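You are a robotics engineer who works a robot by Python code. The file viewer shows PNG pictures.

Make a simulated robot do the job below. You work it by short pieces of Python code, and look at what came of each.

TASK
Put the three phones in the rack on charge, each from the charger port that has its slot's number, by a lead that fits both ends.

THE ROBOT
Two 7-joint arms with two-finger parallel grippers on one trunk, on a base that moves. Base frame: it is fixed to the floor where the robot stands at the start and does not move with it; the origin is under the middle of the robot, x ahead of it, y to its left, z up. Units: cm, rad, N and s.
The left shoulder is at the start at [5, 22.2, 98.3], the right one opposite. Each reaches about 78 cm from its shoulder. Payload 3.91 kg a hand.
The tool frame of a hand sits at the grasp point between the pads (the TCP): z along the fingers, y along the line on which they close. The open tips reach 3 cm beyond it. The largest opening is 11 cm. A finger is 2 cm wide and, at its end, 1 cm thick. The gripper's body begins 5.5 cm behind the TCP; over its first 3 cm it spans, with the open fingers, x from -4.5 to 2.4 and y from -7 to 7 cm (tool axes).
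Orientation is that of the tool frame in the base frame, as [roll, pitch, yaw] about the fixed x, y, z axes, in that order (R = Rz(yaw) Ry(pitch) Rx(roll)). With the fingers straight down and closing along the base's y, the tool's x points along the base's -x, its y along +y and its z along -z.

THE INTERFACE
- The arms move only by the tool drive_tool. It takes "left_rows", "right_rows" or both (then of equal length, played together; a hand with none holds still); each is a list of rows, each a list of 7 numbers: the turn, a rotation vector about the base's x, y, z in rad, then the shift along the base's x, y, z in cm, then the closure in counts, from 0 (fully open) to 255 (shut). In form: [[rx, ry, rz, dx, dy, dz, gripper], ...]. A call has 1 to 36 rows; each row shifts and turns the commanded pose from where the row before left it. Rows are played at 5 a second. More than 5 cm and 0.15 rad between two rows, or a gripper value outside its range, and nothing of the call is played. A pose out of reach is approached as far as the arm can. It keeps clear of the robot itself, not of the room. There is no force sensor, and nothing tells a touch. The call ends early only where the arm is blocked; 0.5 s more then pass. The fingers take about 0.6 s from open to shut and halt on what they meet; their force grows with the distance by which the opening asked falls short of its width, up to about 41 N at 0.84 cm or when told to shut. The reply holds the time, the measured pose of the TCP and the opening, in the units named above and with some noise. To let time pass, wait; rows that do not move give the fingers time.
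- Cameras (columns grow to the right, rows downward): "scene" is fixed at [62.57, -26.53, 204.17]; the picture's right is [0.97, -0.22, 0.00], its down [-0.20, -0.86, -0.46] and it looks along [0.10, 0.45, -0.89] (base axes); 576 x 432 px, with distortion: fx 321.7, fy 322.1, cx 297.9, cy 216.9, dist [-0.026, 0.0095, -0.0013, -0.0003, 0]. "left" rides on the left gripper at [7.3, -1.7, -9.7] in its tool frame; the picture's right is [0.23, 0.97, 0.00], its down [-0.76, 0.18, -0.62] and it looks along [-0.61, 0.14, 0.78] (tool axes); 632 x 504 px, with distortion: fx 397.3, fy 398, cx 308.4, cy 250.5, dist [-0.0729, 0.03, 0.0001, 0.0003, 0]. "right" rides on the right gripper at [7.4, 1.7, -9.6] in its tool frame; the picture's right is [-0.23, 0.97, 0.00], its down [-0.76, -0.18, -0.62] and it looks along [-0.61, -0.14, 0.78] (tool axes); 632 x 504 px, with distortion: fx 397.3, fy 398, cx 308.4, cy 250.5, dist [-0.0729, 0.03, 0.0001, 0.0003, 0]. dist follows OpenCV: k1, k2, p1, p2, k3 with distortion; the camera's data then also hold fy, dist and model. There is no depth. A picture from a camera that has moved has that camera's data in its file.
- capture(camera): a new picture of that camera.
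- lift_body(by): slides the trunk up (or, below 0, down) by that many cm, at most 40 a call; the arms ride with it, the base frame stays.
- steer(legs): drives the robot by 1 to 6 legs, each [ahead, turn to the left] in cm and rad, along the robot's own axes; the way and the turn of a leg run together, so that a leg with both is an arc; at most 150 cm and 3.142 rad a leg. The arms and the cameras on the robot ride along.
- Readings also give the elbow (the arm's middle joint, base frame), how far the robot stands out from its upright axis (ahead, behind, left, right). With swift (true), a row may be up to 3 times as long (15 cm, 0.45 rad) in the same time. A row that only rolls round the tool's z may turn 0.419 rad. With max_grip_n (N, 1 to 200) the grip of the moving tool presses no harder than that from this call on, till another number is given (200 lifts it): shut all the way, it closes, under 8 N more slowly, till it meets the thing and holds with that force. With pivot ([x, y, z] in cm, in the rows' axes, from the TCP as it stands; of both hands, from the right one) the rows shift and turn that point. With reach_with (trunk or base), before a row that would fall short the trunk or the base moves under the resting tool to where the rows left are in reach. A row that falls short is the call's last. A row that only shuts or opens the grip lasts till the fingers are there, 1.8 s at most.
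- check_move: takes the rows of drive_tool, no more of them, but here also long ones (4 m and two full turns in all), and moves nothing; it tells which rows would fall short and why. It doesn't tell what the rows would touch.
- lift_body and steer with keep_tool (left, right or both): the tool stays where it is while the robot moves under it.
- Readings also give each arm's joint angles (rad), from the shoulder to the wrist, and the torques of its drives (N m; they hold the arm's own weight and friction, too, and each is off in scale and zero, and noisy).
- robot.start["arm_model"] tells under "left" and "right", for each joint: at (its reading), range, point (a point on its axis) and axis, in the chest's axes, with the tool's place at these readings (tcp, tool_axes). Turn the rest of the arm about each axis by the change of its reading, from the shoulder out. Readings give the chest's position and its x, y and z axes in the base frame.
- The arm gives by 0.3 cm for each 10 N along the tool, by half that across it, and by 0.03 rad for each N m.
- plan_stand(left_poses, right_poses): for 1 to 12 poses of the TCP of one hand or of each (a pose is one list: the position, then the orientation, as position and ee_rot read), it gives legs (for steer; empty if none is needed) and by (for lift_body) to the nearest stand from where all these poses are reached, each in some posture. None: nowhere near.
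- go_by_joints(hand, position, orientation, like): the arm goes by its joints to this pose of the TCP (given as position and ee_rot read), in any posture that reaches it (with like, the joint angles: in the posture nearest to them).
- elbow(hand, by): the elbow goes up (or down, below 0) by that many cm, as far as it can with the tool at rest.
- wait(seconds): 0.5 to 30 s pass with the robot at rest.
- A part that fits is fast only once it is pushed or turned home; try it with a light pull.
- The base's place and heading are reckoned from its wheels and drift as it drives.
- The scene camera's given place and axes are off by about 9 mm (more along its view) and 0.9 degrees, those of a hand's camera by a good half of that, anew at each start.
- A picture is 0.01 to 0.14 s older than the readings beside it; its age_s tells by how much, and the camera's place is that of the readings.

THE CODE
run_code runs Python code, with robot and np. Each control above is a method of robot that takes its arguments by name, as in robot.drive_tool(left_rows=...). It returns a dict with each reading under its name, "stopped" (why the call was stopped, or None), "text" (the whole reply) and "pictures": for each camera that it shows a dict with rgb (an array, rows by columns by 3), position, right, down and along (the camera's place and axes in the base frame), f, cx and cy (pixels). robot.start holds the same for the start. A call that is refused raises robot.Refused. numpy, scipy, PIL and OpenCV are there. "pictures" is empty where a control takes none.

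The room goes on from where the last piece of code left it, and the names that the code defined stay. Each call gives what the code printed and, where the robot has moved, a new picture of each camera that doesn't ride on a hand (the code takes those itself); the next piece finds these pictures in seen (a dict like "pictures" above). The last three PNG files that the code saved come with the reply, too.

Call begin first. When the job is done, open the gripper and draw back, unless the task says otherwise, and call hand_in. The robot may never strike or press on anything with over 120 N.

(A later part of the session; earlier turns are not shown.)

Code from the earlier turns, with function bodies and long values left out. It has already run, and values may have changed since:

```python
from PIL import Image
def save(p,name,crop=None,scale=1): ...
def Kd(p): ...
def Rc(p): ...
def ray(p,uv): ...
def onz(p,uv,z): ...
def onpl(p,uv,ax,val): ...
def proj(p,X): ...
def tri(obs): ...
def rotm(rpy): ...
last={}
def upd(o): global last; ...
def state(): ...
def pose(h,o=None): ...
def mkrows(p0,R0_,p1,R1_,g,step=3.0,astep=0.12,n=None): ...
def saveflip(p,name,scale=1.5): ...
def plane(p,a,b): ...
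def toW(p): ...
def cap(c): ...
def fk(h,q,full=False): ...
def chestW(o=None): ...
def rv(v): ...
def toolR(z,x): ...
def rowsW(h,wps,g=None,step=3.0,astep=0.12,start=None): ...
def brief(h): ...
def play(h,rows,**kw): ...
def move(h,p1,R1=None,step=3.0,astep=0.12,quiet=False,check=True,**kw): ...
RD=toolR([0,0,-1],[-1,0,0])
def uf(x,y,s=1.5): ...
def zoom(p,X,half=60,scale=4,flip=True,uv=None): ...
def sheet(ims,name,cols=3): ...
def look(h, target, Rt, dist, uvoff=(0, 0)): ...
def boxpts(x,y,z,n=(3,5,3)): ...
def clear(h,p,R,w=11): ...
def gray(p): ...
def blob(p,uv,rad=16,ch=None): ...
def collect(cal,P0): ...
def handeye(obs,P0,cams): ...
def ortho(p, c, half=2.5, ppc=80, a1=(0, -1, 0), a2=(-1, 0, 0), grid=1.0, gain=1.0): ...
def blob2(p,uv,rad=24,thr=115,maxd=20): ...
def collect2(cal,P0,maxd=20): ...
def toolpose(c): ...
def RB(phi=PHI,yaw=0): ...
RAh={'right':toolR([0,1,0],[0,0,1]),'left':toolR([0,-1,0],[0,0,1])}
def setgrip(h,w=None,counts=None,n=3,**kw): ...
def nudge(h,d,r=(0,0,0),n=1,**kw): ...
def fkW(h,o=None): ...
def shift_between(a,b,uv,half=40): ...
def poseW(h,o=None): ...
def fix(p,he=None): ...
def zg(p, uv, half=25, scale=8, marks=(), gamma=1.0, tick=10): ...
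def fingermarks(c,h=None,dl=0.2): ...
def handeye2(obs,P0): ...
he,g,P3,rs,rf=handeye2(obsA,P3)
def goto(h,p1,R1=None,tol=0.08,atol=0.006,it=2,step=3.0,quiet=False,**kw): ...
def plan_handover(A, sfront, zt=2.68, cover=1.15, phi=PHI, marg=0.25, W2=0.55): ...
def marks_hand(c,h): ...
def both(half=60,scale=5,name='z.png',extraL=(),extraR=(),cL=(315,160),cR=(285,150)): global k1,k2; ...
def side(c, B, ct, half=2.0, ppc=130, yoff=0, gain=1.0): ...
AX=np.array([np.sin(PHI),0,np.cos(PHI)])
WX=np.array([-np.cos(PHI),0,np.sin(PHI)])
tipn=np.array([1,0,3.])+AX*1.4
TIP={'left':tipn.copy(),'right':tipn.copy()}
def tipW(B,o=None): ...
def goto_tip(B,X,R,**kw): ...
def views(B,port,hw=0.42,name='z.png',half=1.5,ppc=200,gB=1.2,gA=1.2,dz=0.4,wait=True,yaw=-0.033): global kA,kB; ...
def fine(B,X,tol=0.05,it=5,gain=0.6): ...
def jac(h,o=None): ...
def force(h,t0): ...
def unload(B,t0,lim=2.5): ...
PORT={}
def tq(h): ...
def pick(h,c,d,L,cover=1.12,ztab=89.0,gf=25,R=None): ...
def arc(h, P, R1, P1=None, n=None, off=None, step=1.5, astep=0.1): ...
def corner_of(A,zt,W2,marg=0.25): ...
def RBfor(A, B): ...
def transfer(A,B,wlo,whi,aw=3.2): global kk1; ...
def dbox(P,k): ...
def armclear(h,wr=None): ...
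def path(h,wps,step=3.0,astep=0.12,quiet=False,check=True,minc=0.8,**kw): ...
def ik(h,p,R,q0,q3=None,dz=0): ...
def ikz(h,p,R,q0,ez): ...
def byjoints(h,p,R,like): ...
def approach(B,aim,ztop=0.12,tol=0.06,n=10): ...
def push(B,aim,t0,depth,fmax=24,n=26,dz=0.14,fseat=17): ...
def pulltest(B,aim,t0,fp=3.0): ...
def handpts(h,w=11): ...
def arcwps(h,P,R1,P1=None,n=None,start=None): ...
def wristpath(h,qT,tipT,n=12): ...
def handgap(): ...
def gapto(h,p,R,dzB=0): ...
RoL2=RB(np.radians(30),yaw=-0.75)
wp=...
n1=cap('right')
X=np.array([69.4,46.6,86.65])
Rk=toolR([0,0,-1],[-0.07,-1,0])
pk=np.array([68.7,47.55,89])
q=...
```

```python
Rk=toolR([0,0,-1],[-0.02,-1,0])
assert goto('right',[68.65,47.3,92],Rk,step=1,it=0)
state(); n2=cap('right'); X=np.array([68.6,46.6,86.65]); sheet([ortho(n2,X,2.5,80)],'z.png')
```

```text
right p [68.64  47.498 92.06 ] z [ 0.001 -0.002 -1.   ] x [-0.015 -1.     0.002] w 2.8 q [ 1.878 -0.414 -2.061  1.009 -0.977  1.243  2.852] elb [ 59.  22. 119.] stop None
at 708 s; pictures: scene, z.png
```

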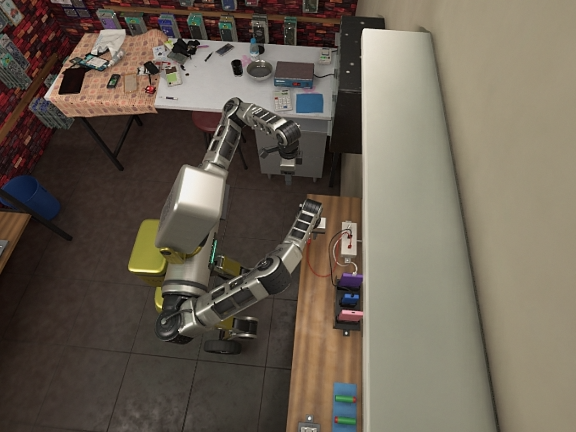

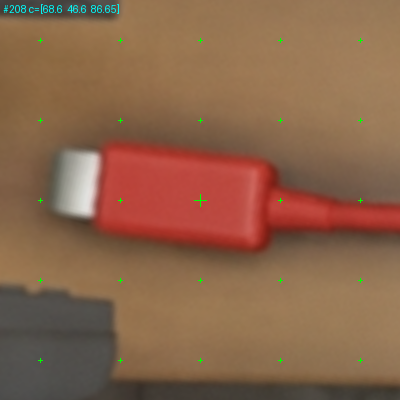

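```python
o=upd(robot.elbow(hand='right',by=-5)); brief('right')
pick('right',(68.64,46.8),(0.08,1),2.2,cover=1.15,R=toolR([0,0,-1],[-0.03,-1,0])); brief('right')
```

```text
right p [68.649 47.513 92.062] z [ 0.002 -0.001 -1.   ] x [-0.016 -1.     0.001] w 2.8 q [ 1.658 -0.344 -1.738  1.009 -1.398  1.45   2.939] elb [ 60.  20. 114.] stop None
right p [68.799 47.741 89.535] z [-0.003 -0.004 -1.   ] x [-0.031 -1.     0.005] w 2.8 q [ 1.609 -0.365 -1.775  0.97  -1.415  1.417  2.937] elb [ 61.  21. 113.] stop None
[68.784 47.769 89.426] [-0.5 -0.5  2. ]
[68.775 47.719 89.383] [-0.1 -0.2  1. ]
[68.759 47.659 89.367] [ 0.1  0.  -0.1]
[68.742 47.794 89.235] [-0.1 -0.2  0.8]
[68.718 47.768 89.045] [-0.2 -0.3  0.6]
right width 1.11 None
[68.769 47.796 89.606] 1.11
[68.62  47.757 90.132] 1.11
right p [68.62  47.757 90.132] z [-0.003 -0.003 -1.   ] x [-0.029 -1.     0.003] w 1.11 q [ 1.621 -0.361 -1.766  0.983 -1.41   1.424  2.944] elb [ 60.  20. 113.] stop None
at 718 s; pictures: scene, z.png
```

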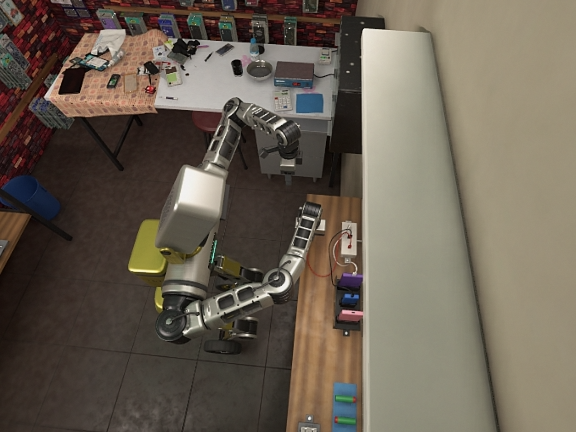

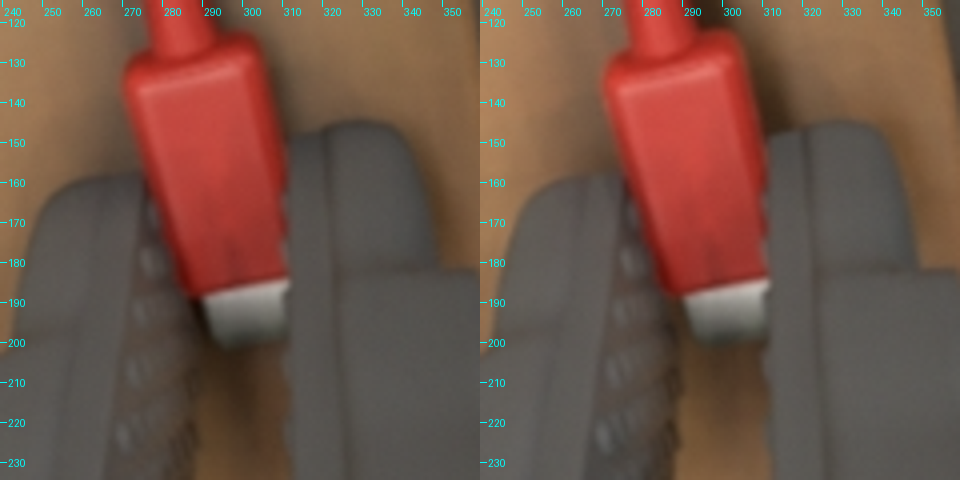

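```python
R0=poseW('right')[1]; Rz0=toolR([0,0,-1],[0,-1,0])
assert goto('right',[68.3,45.5,93.5],Rz0,step=0.8,it=0,quiet=True)
wp=[(np.array(p_),rv([0,0,yaw])@Rz0) for yaw,p_ in[(0.6,[67.5,41,95.5]),(1.3,[67,36,97.5]),(2.1,[68,30,99.5]),(np.pi,[70.5,25,101.5])]]
assert path('right',wp,astep=0.1,step=1.0)
state(); k2=cap('right'); save(k2,'r.png',None,1.2); k1=cap('left'); saveflip(k1,'l.png',1.2)
```

```text
right p [ 70.406  24.9   101.587] z [ 0.    -0.003 -1.   ] x [-0.001  1.    -0.003] w 1.11 q [ 1.716  0.417 -1.475  1.698 -1.419  1.709 -0.257] elb [ 61.  -2. 116.] stop None
at 728 s; pictures: scene, r.png, l.png
```

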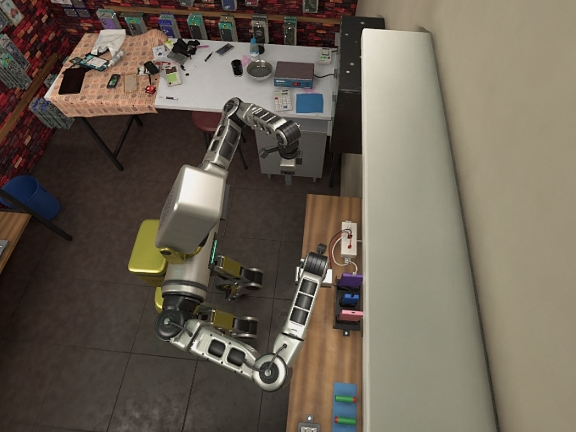

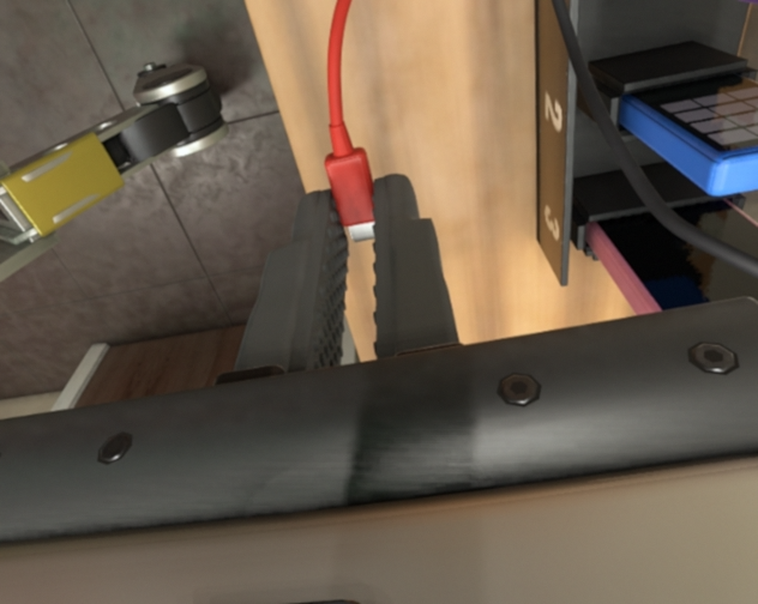

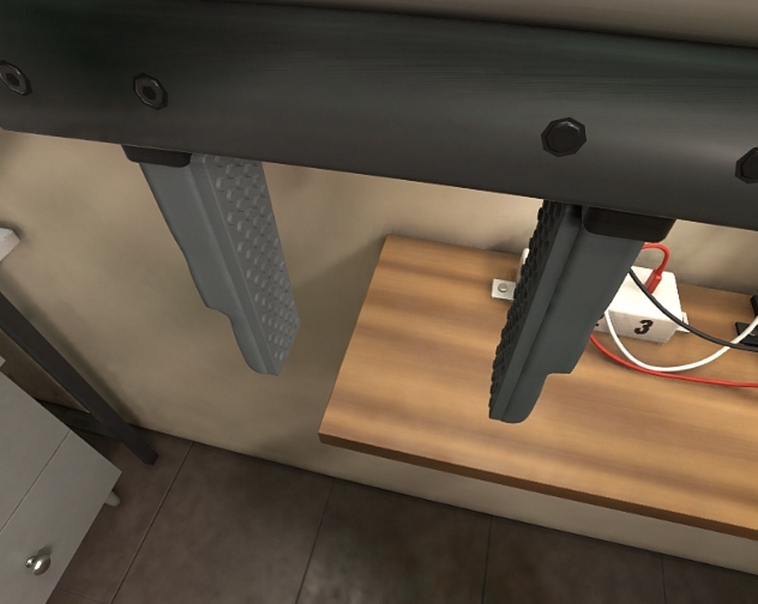

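```python
assert arc('right',corner_of('right',2.68,0.56),RAh['right'],[70,28.5,103.5],step=1.0)
setgrip('left',2.2)
assert path('left',[([62,45,112],RB())],step=2.5,astep=0.1)
corner=corner_of('right',2.66,0.56,marg=0.2); Rh=RBfor('right','left'); pB=corner-Rh@np.array([1,0,3.]); print(corner,pB)
assert goto('left',pB-Rh[:,2]*7,Rh,step=2,it=0)
state(); k1=cap('left');k2=cap('right'); saveflip(k1,'l.png',1.3); save(k2,'r.png',None,1.2)
```

```text
right p [ 70.156  25.976 102.726] z [ 0.005  1.    -0.003] x [0.002 0.003 1.   ] w 1.11 q [ 0.75   0.808 -0.824  1.881 -0.735  0.771 -1.236] elb [ 50. -13.  98.] stop None
left width 2.22 None
left p [ 62.217  44.91  112.089] z [ 0.703  0.005 -0.711] x [-0.711 -0.003 -0.703] w 2.22 q [ 2.47   0.852 -1.775  2.508  1.525 -1.433  1.642] elb [ 46.  73. 129.] stop None
[ 70.247  28.592 103.537] [ 68.833  28.607 106.366]
left p [ 63.607  28.594 111.102] z [ 0.708 -0.01  -0.706] x [-0.706  0.002 -0.708] w 2.22 q [ 2.389  0.192 -1.716  2.14   1.513 -1.417  1.936] elb [ 53.  56. 134.] stop None
at 739 s; pictures: scene, l.png, r.png
```

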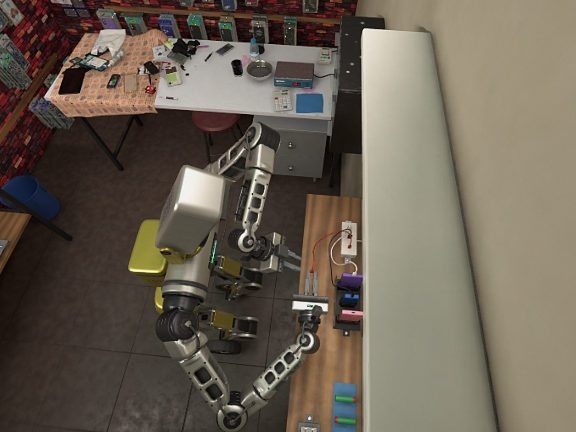

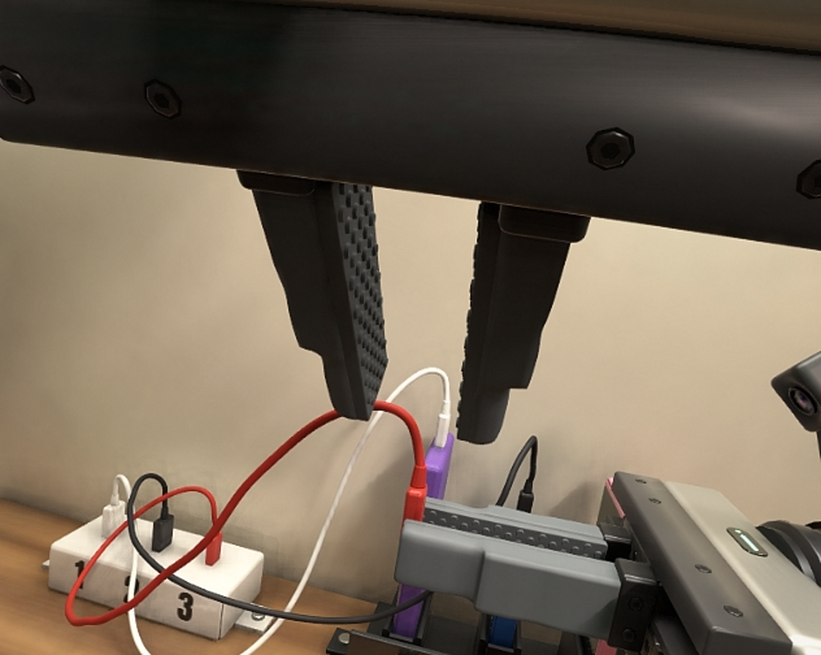

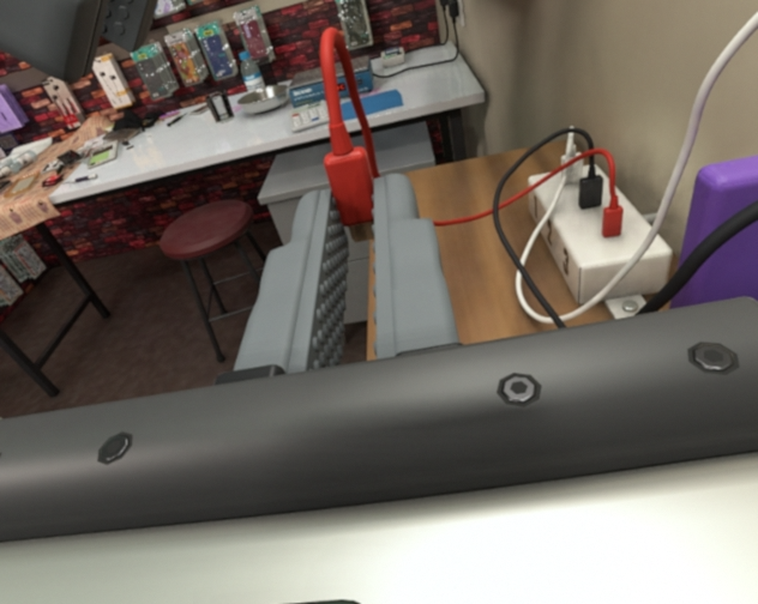

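```python
assert goto('left',pB-Rh[:,2]*3.5+np.array([0,0,-0.7]),Rh,step=1,it=0,quiet=True)
assert goto('left',pB-Rh[:,2]*1.8,Rh,step=1)
corner=corner_of('right',2.66,0.56,marg=0.2)
both(70,5,extraL=[corner],extraR=[corner],cL=(310,160),cR=(270,130))
```

```text
left p [ 67.61   28.591 107.657] z [ 0.709 -0.004 -0.705] x [-0.705 -0.002 -0.709] w 2.22 q [ 2.29   0.176 -1.827  2.086  1.37  -1.358  1.93 ] elb [ 55.  56. 131.] stop None
at 743 s; pictures: scene, z.png
```

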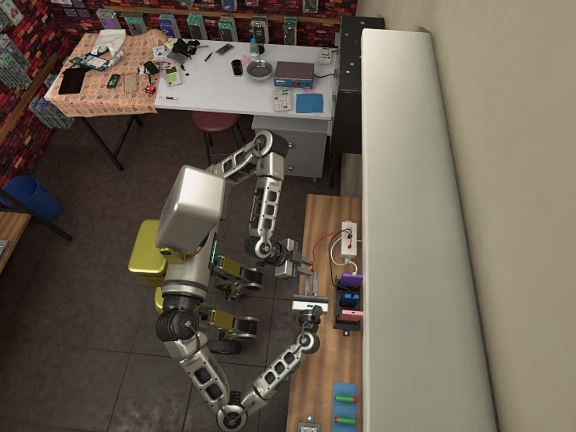

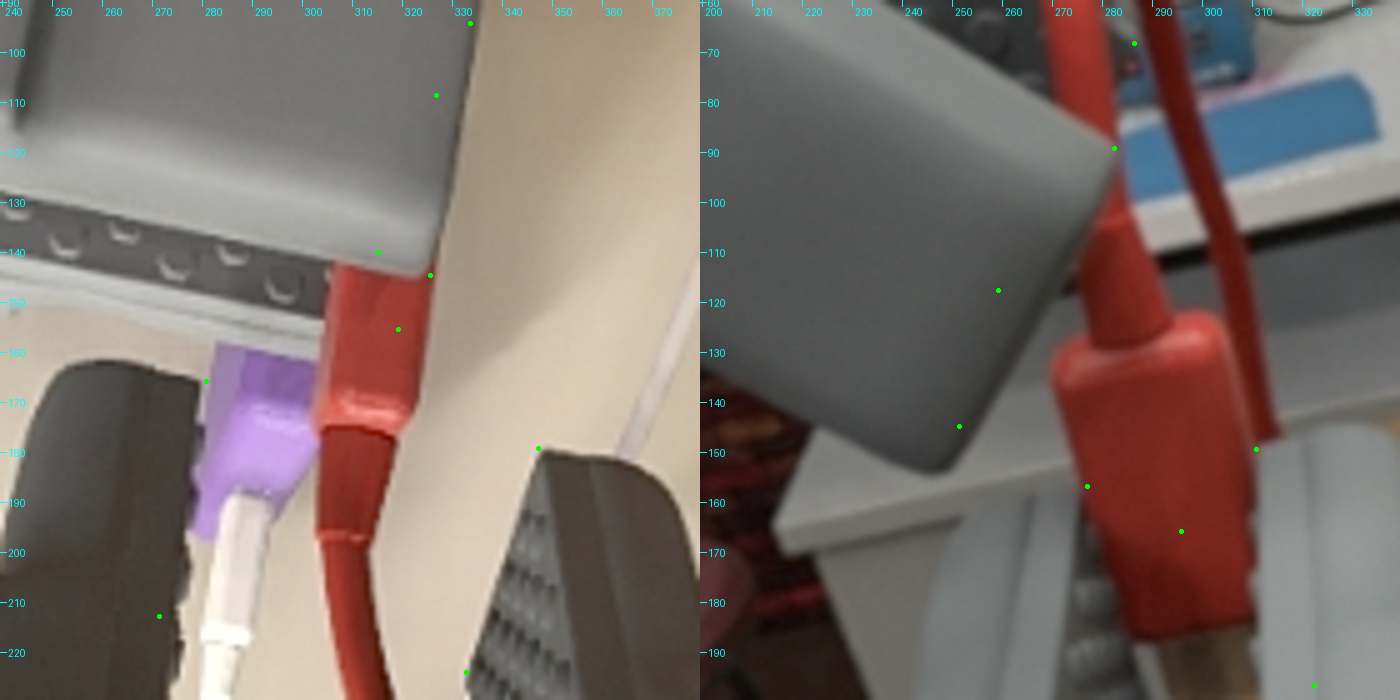

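```python
pB=corner-Rh@np.array([1,0,3.])
assert goto('left',pB,Rh,step=0.5)
state(); print(corner_of('right',2.66,0.56,marg=0.2)-(poseW('left')[0]+poseW('left')[1]@np.array([1,0,3.])))
setgrip('left',counts=255,n=10,max_grip_n=20); state()
assert 0.45<last['left_gripper_width']<0.7
setgrip('right',3.2); setgrip('left',counts=255,n=3,max_grip_n=200)
p,R=poseW('right'); assert goto('right',p+np.array([0,-1.5,-0.7]),R,step=1,it=0,quiet=True)
assert goto('right',p+np.array([-1,-5,-0.7]),R,step=1,it=0,quiet=True)
setgrip('right',7)
assert goto('right',[68.8,21,102.5],rv([0.25,0,0])@RAh['right'],step=1.5,it=0)
state(); k1=cap('left');k2=cap('right')
TIP['left']=tipn.copy()
sheet([side(k2,'left',tipn,gain=1.4),zg(k1,(318,145),43,6,[proj(fix(k1),poseW('left')[0]+poseW('left')[1]@(tipn+WX*s+np.array([0,t,0]))) for s in(-.41,.41) for t in (-.12,.12)],1.2)],'z.png')
```

```text
left p [ 68.618  28.528 106.189] z [ 0.707 -0.004 -0.707] x [-0.707  0.005 -0.707] w 2.22 q [ 2.262  0.161 -1.873  2.072  1.326 -1.326  1.937] elb [ 56.  55. 131.] stop None
[-0.021 -0.009  0.105]
left width 0.58 None
right width 3.18 None
left width 0.55 None
right width 7.0 None
right p [ 68.884  20.996 102.447] z [0.003 0.969 0.248] x [-0.008 -0.248  0.969] w 7.0 q [ 0.459  0.803 -0.586  1.845 -0.473  0.918 -1.539] elb [ 45. -13.  93.] stop None
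at 755 s; pictures: scene, z.png
```

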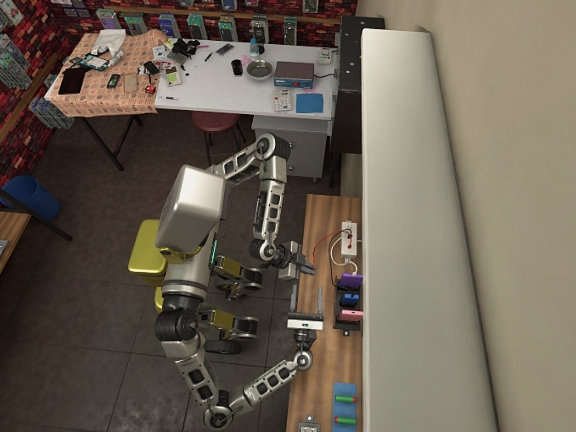

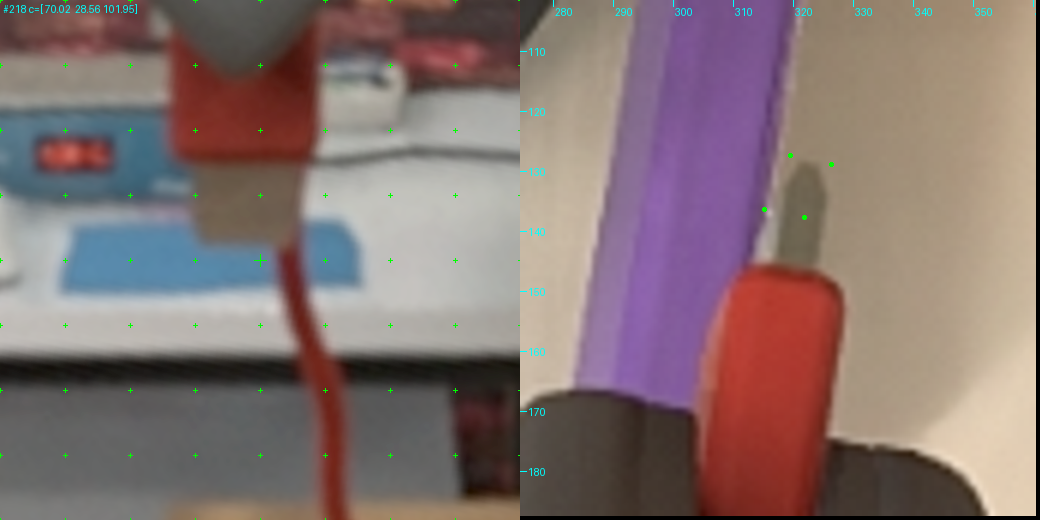

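```python
TIP['left']=tipn-AX*0.03+WX*0.03
Ro=rv([0.1,0,0])@RAh['right']
assert path('right',[([69,5,104],Ro),([80.3,6,104.3],Ro)],step=2); print(armclear('right'))
Rb=RB(yaw=-0.025)
assert goto_tip('left',[75,22,104],Rb,step=1.0,it=0)
state(); k1=cap('left');k2=cap('right'); saveflip(k1,'l.png',1.3); save(k2,'r.png',None,1.2); print(tq('left'))
```

```text
right p [ 80.132   6.046 104.273] z [0.001 0.995 0.097] x [ 0.002 -0.097  0.995] w 7.0 q [ 0.867  0.791 -0.578  1.11  -0.536  1.511 -1.429] elb [ 52. -13.  99.] stop None
arm near {'wall': 3.2}
{'cabinet': 71.9, 'wall': 3.2, 'shelf': 44.6, 'bench': 8.9, 'purple': 35.1, 'pink': 23.2, 'rack': 21.3}
left p [ 73.598  21.91  108.245] z [ 0.71  -0.012 -0.704] x [-0.704  0.016 -0.71 ] w 0.55 q [ 2.208 -0.024 -1.848  1.702  1.374 -1.3    1.745] elb [ 57.  50. 130.] stop None
[10.25  4.66  4.44 -3.5  -0.6  -0.1   0.  ]
at 761 s; pictures: scene, l.png, r.png
```

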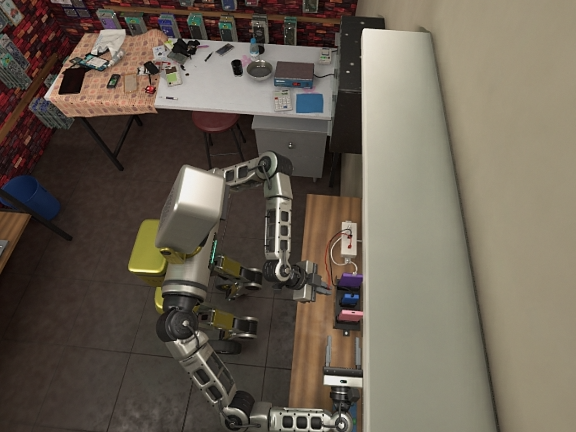

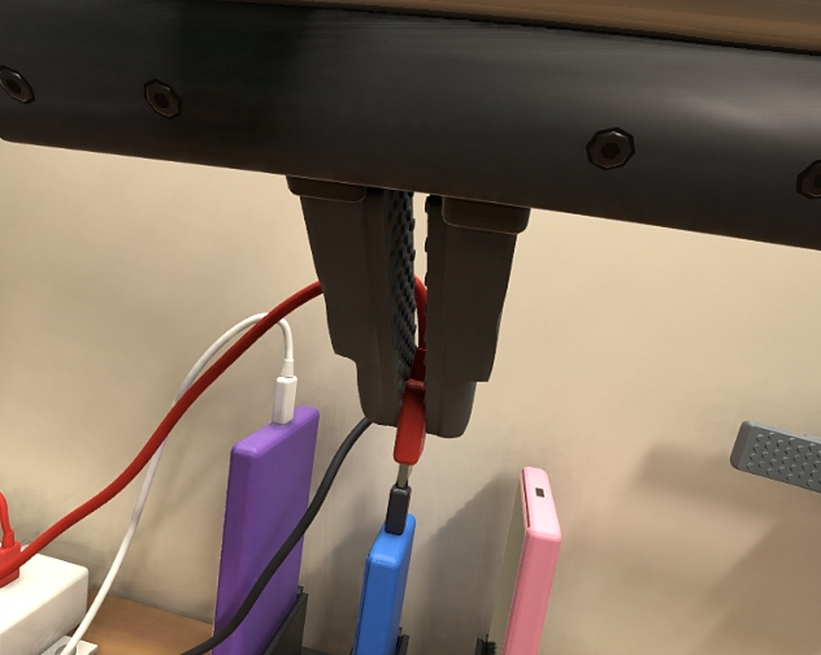

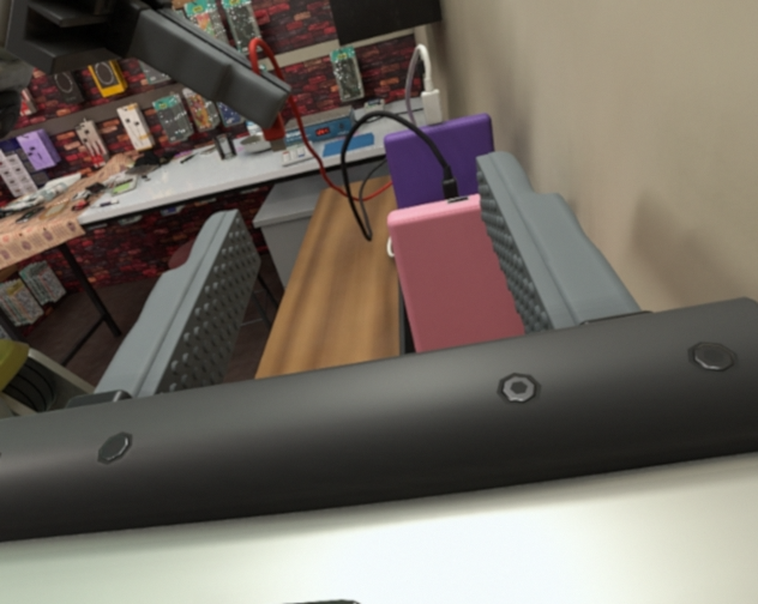

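```python
uv=blob2(k1,proj(fix(k1),P3['pk']),maxd=25); PORT['pk']=onz(fix(k1),uv,101.05); print(PORT['pk'])
PORT['pk']=np.array([83.75,PORT['pk'][1],101.05])
for X in ([76,17,104],[80,PORT['pk'][1],104],PORT['pk']+np.array([0,0,2.3])):
    assert goto_tip('left',X,Rb,step=0.8,it=0,quiet=True); state(); print(tipW('left'),tq('left'))
k1=cap('left');k2=cap('right'); saveflip(k1,'l.png',1.3); save(k2,'r.png',None,1.2); save(robot.capture(camera='scene')['pictures']['scene'],'s.png',(300,200,380,340),6)
```

```text
[ 83.853  16.896 101.05 ]
[ 76.084  17.166 104.057] [10.7   4.8   4.48 -3.55 -0.63 -0.04 -0.02]
[ 79.978  16.718 103.997] [11.32  4.51  4.49 -3.61 -0.59  0.   -0.01]
[ 83.707  16.912 103.22 ] [12.38  4.78  4.18 -3.37 -0.57  0.08 -0.01]
at 768 s; pictures: scene, l.png, r.png, s.png
```

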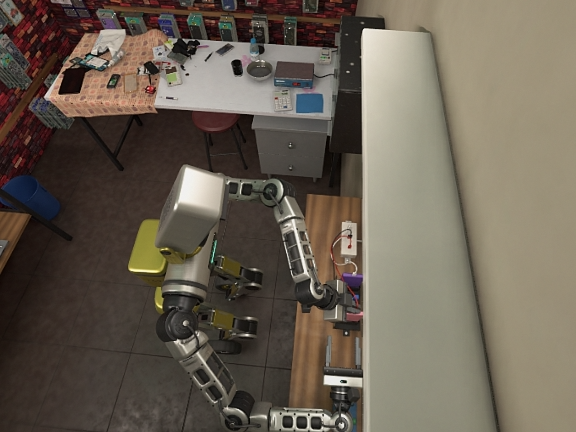

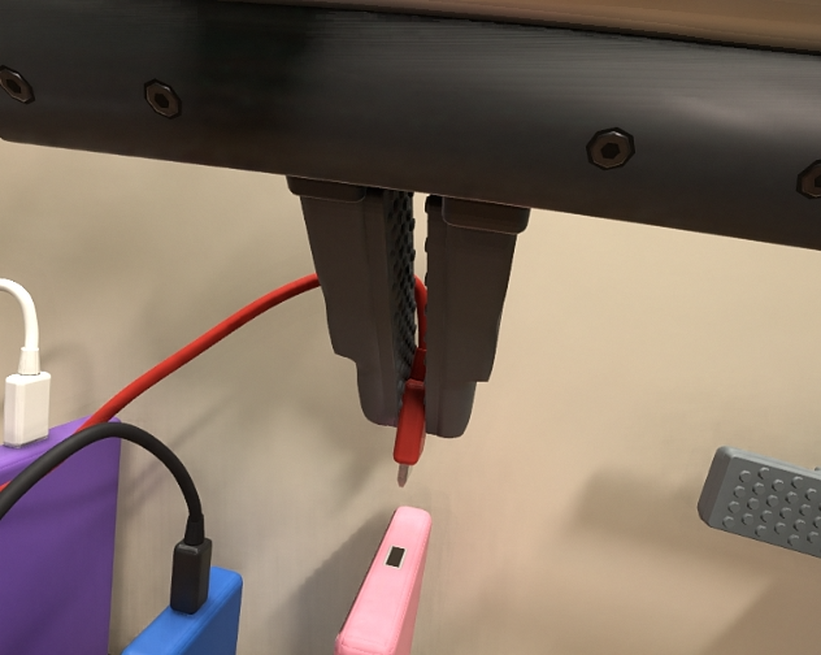

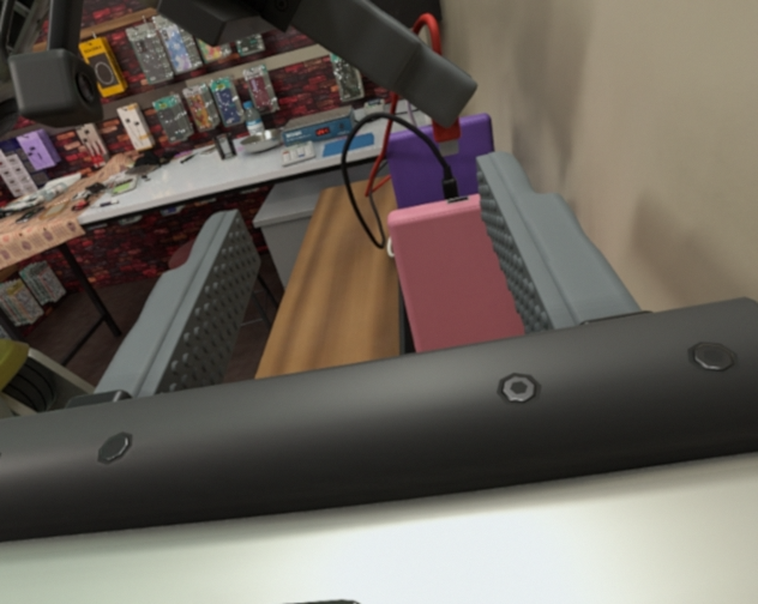

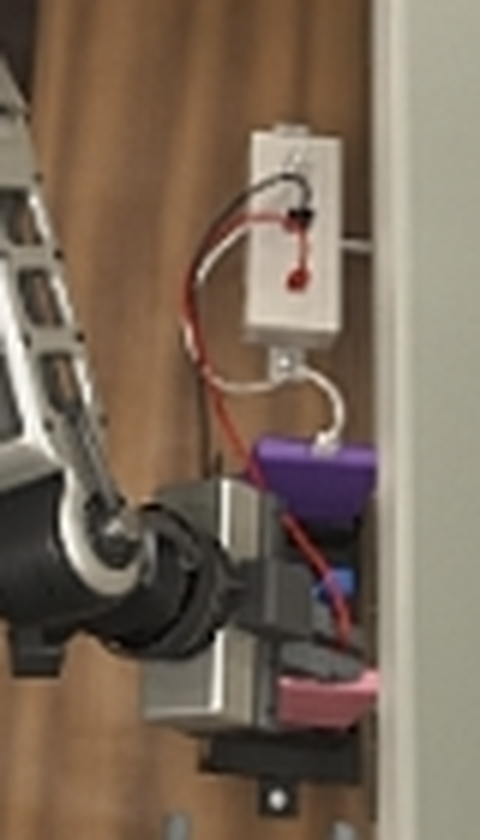

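```python
assert goto_tip('left',PORT['pk']+np.array([0,0,0.65]),Rb,step=0.6)
views('left',PORT['pk'],hw=0.42,yaw=-0.025,gB=0.9,gA=1.2); print(fix(kA)['position'])
```

```text
left p [ 82.271  16.903 105.93 ] z [ 0.708 -0.017 -0.706] x [-0.705  0.02  -0.709] w 0.55 q [ 2.028 -0.229 -1.909  1.197  1.353 -1.192  1.487] elb [ 59.  44. 124.] stop None
tip-port [ 0.003 -0.008  0.706] tq [12.5   3.57  4.41 -3.46 -0.57  0.06 -0.02]
[ 82.072  -4.452 109.927]
at 769 s; pictures: scene, z.png
```

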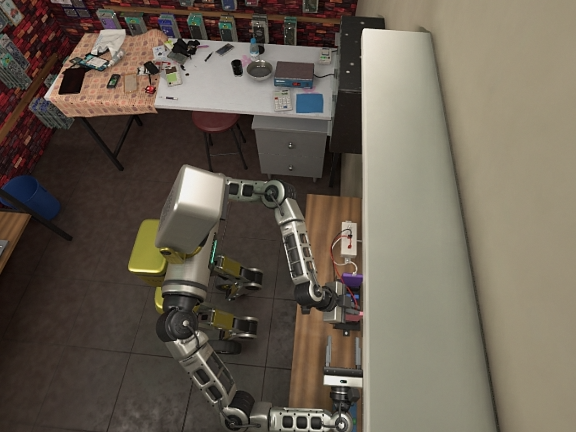

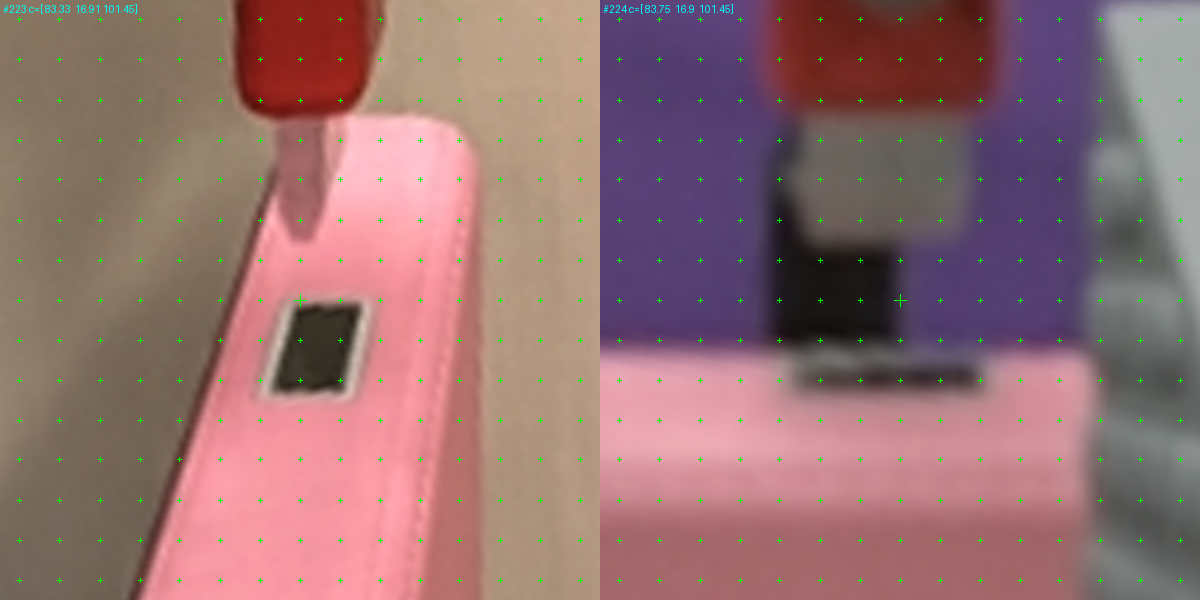

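```python
aim=tipW('left')+np.array([0.025,-0.03,-0.69]); print(aim); t1=tq('left')
nudge('left',(0.02,-0.02,-0.25),n=3)
t0=approach('left',aim,ztop=0.14)
views('left',PORT['pk'],hw=0.42,yaw=-0.025,gB=0.9,gA=1.2)
```

```text
[ 83.778  16.859 101.066]
[-0.035  0.038  0.277]
[-0.062 -0.121  0.204]
[-0.054  0.042  0.179]
[0.1   0.063 0.1  ]
[0.071 0.054 0.084]
[0.006 0.059 0.127]
tip-port [-0.    -0.041  0.183] tq [12.24  4.57  4.21 -3.52 -0.59  0.06  0.02]
at 773 s; pictures: scene, z.png
```

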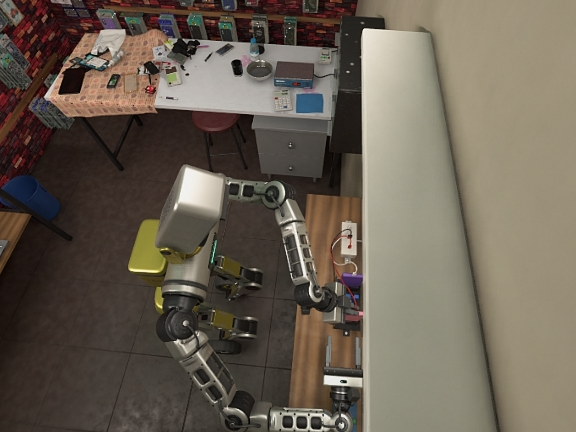

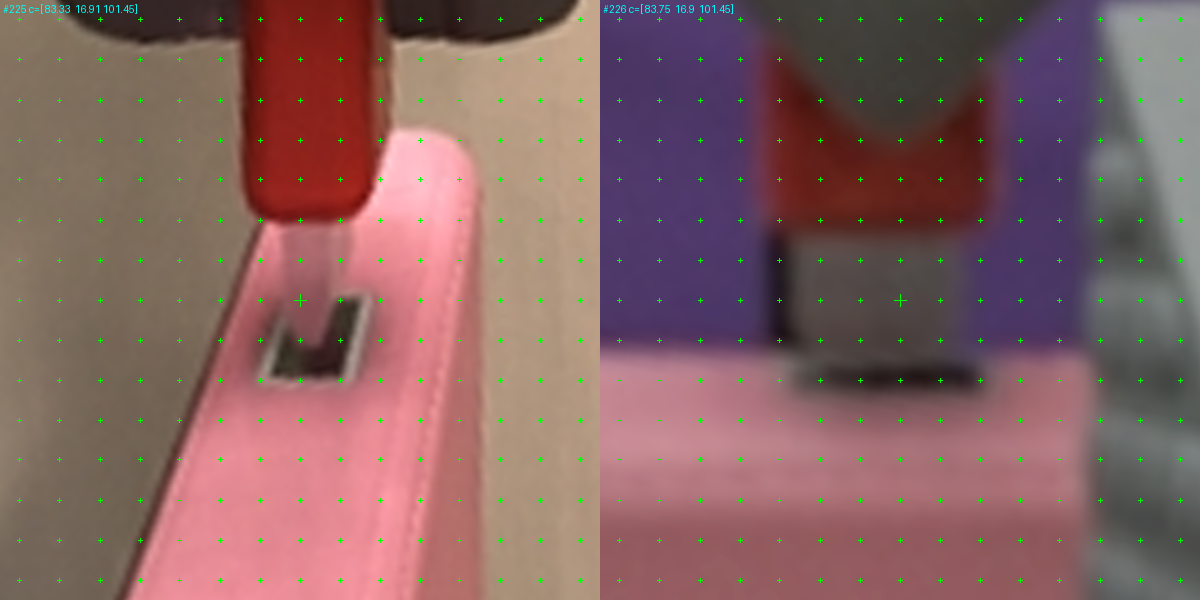

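```python
aim=tipW('left')+np.array([0.04,0.0,-0.1])
push('left',aim,t0,0.65)
views('left',PORT['pk'],hw=0.42,yaw=-0.025,gB=0.9,gA=1.2)
```

```text
[-0.054 -0.062 -0.089] F [-0.6  0.5  2. ] 0.55
[-0.03   0.028 -0.104] F [-0.2  0.2  3. ] 0.55
[-0.078 -0.05  -0.19 ] F [0.3 0.2 3.6] 0.55
[-0.066 -0.06  -0.246] F [-1.2  0.7  7.1] 0.55
[-0.064  0.052 -0.393] F [-0.8  0.6  8.1] 0.55
[-0.037 -0.011 -0.35 ] F [-0.5  0.9  9. ] 0.55
[-0.078  0.18  -0.51 ] F [-0.3  0.6 10.1] 0.55
[-0.081  0.103 -0.693] F [-0.3  0.6  8.2] 0.55
[-0.042  0.179 -0.788] F [-1.1  0.8  9.8] 0.55
[-0.026  0.11  -0.895] F [-0.8  0.5 10.4] 0.55
[-0.084  0.035 -0.898] F [-2.1  1.2 12.6] 0.55
[-0.015  0.126 -0.892] F [-1.1  0.5 14.1] 0.55
[-0.027  0.069 -0.837] F [-1.   0.  16.9] 0.55
[ 0.004  0.167 -0.867] F [-1.2  0.5 17.8] 0.55
tip-port [ 0.022  0.11  -0.811] tq [ 3.54  1.    0.78  0.49  1.65  0.09 -0.01]
at 781 s; pictures: scene, z.png
```

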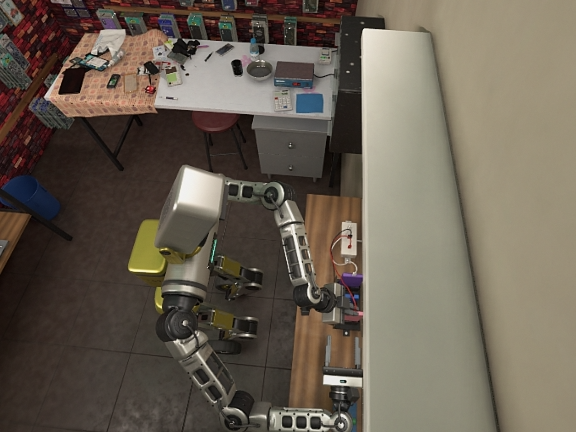

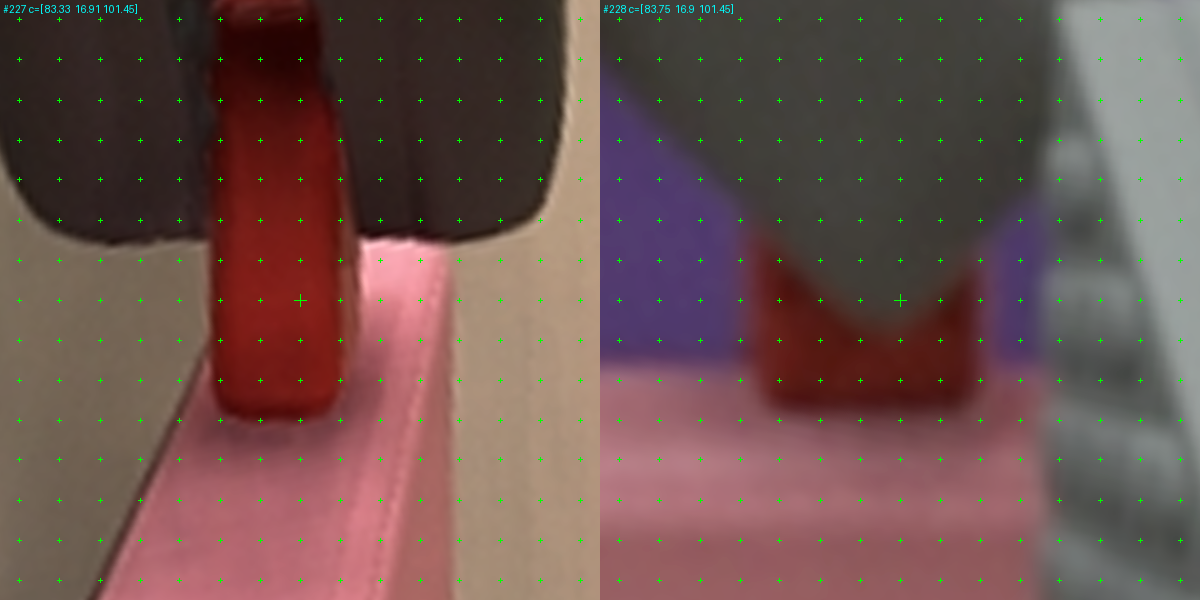

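```python
unload('left',t0)
setgrip('left',1.7)
p,R=poseW('left'); ims=[]
for d in ([-2,0,1.2],[-4,-0.3,2.4],[-8,-0.5,4]):
    goto('left',p+np.array(d),step=0.5,it=0,quiet=True); state(); print(force('left',t0).round(1)); c=cap('left'); ims.append(Image.fromarray(c['rgb']).rotate(180).crop((60,170,480,504)))
sheet(ims,'y.png',3); k2=cap('right'); save(k2,'r.png',None,1.3)
```

```text
unloaded 4 [ 1.2 -0.5  2.5] [ 83.706  17.05  100.358]
left width 1.77 None
[ 0.  -0.   0.4]
[-0.3 -0.   0.4]
[-0.6 -0.2  0.7]
at 790 s; pictures: scene, y.png, r.png
```

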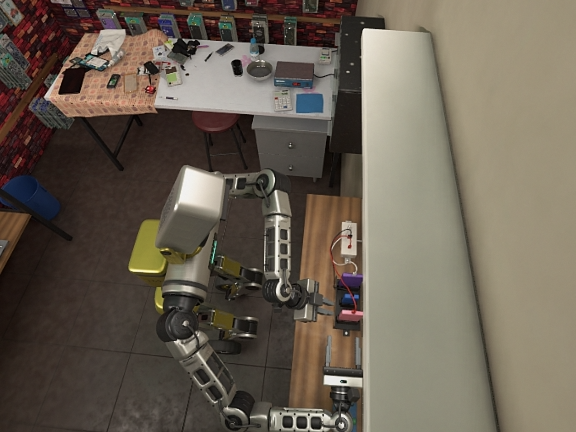

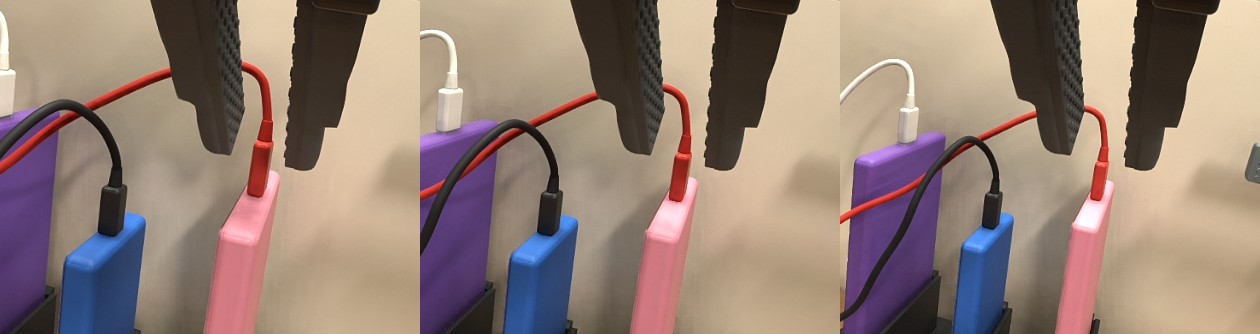

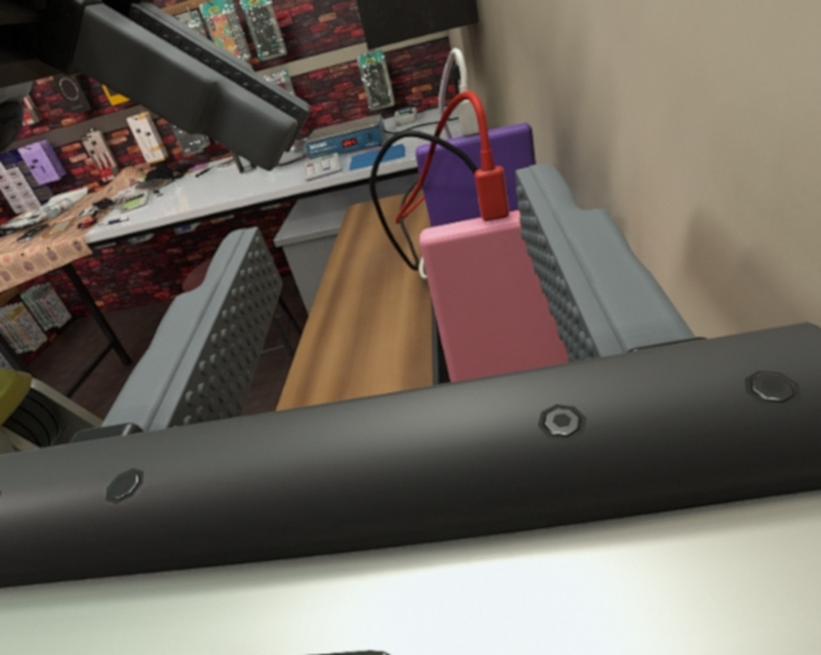

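```python
print(brief('left')); print(brief('right'))
import inspect
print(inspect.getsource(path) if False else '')
p,R=poseW('right')
print(p,R)
ok=path('right',[(np.array([69,3,105.]),R),(np.array([60,0,112.]),R)])
print(ok); print(brief('right'))
```

```text
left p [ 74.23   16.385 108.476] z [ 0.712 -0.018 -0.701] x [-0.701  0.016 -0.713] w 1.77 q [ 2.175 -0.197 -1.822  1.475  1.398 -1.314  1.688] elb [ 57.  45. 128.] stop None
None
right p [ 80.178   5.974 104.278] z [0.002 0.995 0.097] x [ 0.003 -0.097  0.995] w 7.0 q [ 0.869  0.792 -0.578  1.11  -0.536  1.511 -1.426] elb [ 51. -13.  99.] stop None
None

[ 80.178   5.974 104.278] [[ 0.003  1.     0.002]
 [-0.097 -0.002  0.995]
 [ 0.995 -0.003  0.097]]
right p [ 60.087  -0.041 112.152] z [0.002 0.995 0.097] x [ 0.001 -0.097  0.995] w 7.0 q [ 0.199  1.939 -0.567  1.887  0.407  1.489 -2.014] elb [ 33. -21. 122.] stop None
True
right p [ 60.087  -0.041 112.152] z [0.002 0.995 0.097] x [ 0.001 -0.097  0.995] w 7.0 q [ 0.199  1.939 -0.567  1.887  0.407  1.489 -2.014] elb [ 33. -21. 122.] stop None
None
at 793 s; pictures: scene
```

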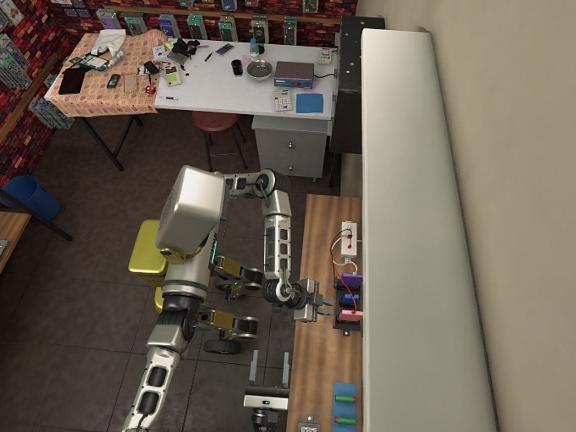

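```python
p,R=poseW('left')
ok=path('left',[(np.array([66,18,112.]),R),(np.array([66,25,110.]),R)])
print(ok)
setgrip('left',10.5)
pic=cap('left')
saveflip(pic,'f1.png',2)
```

```text
left p [ 65.916  24.998 109.869] z [ 0.712 -0.019 -0.702] x [-0.702  0.017 -0.712] w 1.77 q [ 2.307  0.075 -1.735  1.998  1.438 -1.412  1.908] elb [ 55.  53. 132.] stop None
True
left width 10.45 None
at 796 s; pictures: scene, f1.png
```

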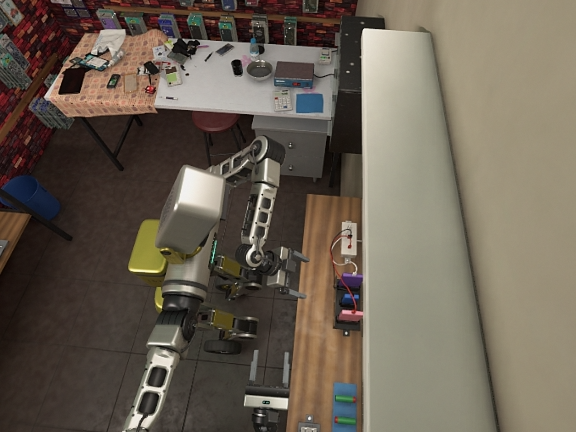

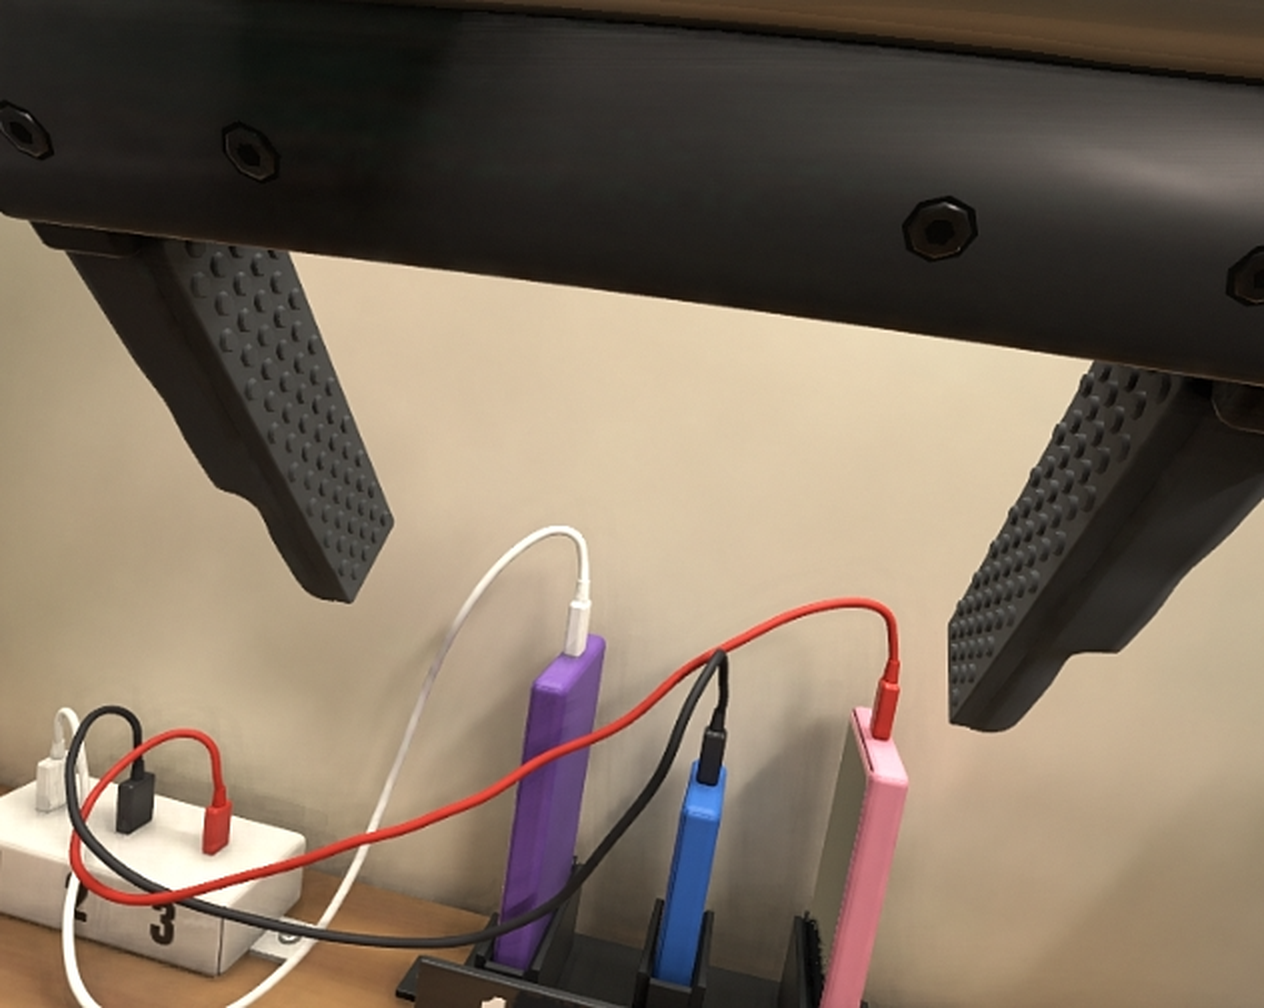

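```python
ok=path('left',[(np.array([67,34,106.]),RD)])
print(ok)
pic=cap('left')
saveflip(pic,'f2.png',2)
ok=path('left',[(np.array([69,48,103.]),RD)])
print(ok, armclear('left'))
pic=cap('left')
saveflip(pic,'f3.png',2)
```

```text
left p [ 66.89   34.145 106.068] z [-0.004 -0.002 -1.   ] x [-1.    -0.001  0.004] w 10.45 q [ 2.047  0.374 -1.705  1.737  2.018 -1.546  1.311] elb [ 58.  62. 125.] stop None
True
left p [ 69.115  47.616 102.986] z [ 0.001  0.003 -1.   ] x [-1.     0.003 -0.001] w 10.45 q [ 1.997  0.771 -1.778  1.871  1.885 -1.576  1.049] elb [ 53.  72. 121.] stop None
True {'cabinet': 12.0, 'wall': 14.2, 'shelf': 25.4, 'bench': 29.8, 'purple': 22.8, 'pink': 31.7, 'rack': 29.1}
at 799 s; pictures: scene, f2.png, f3.png
```

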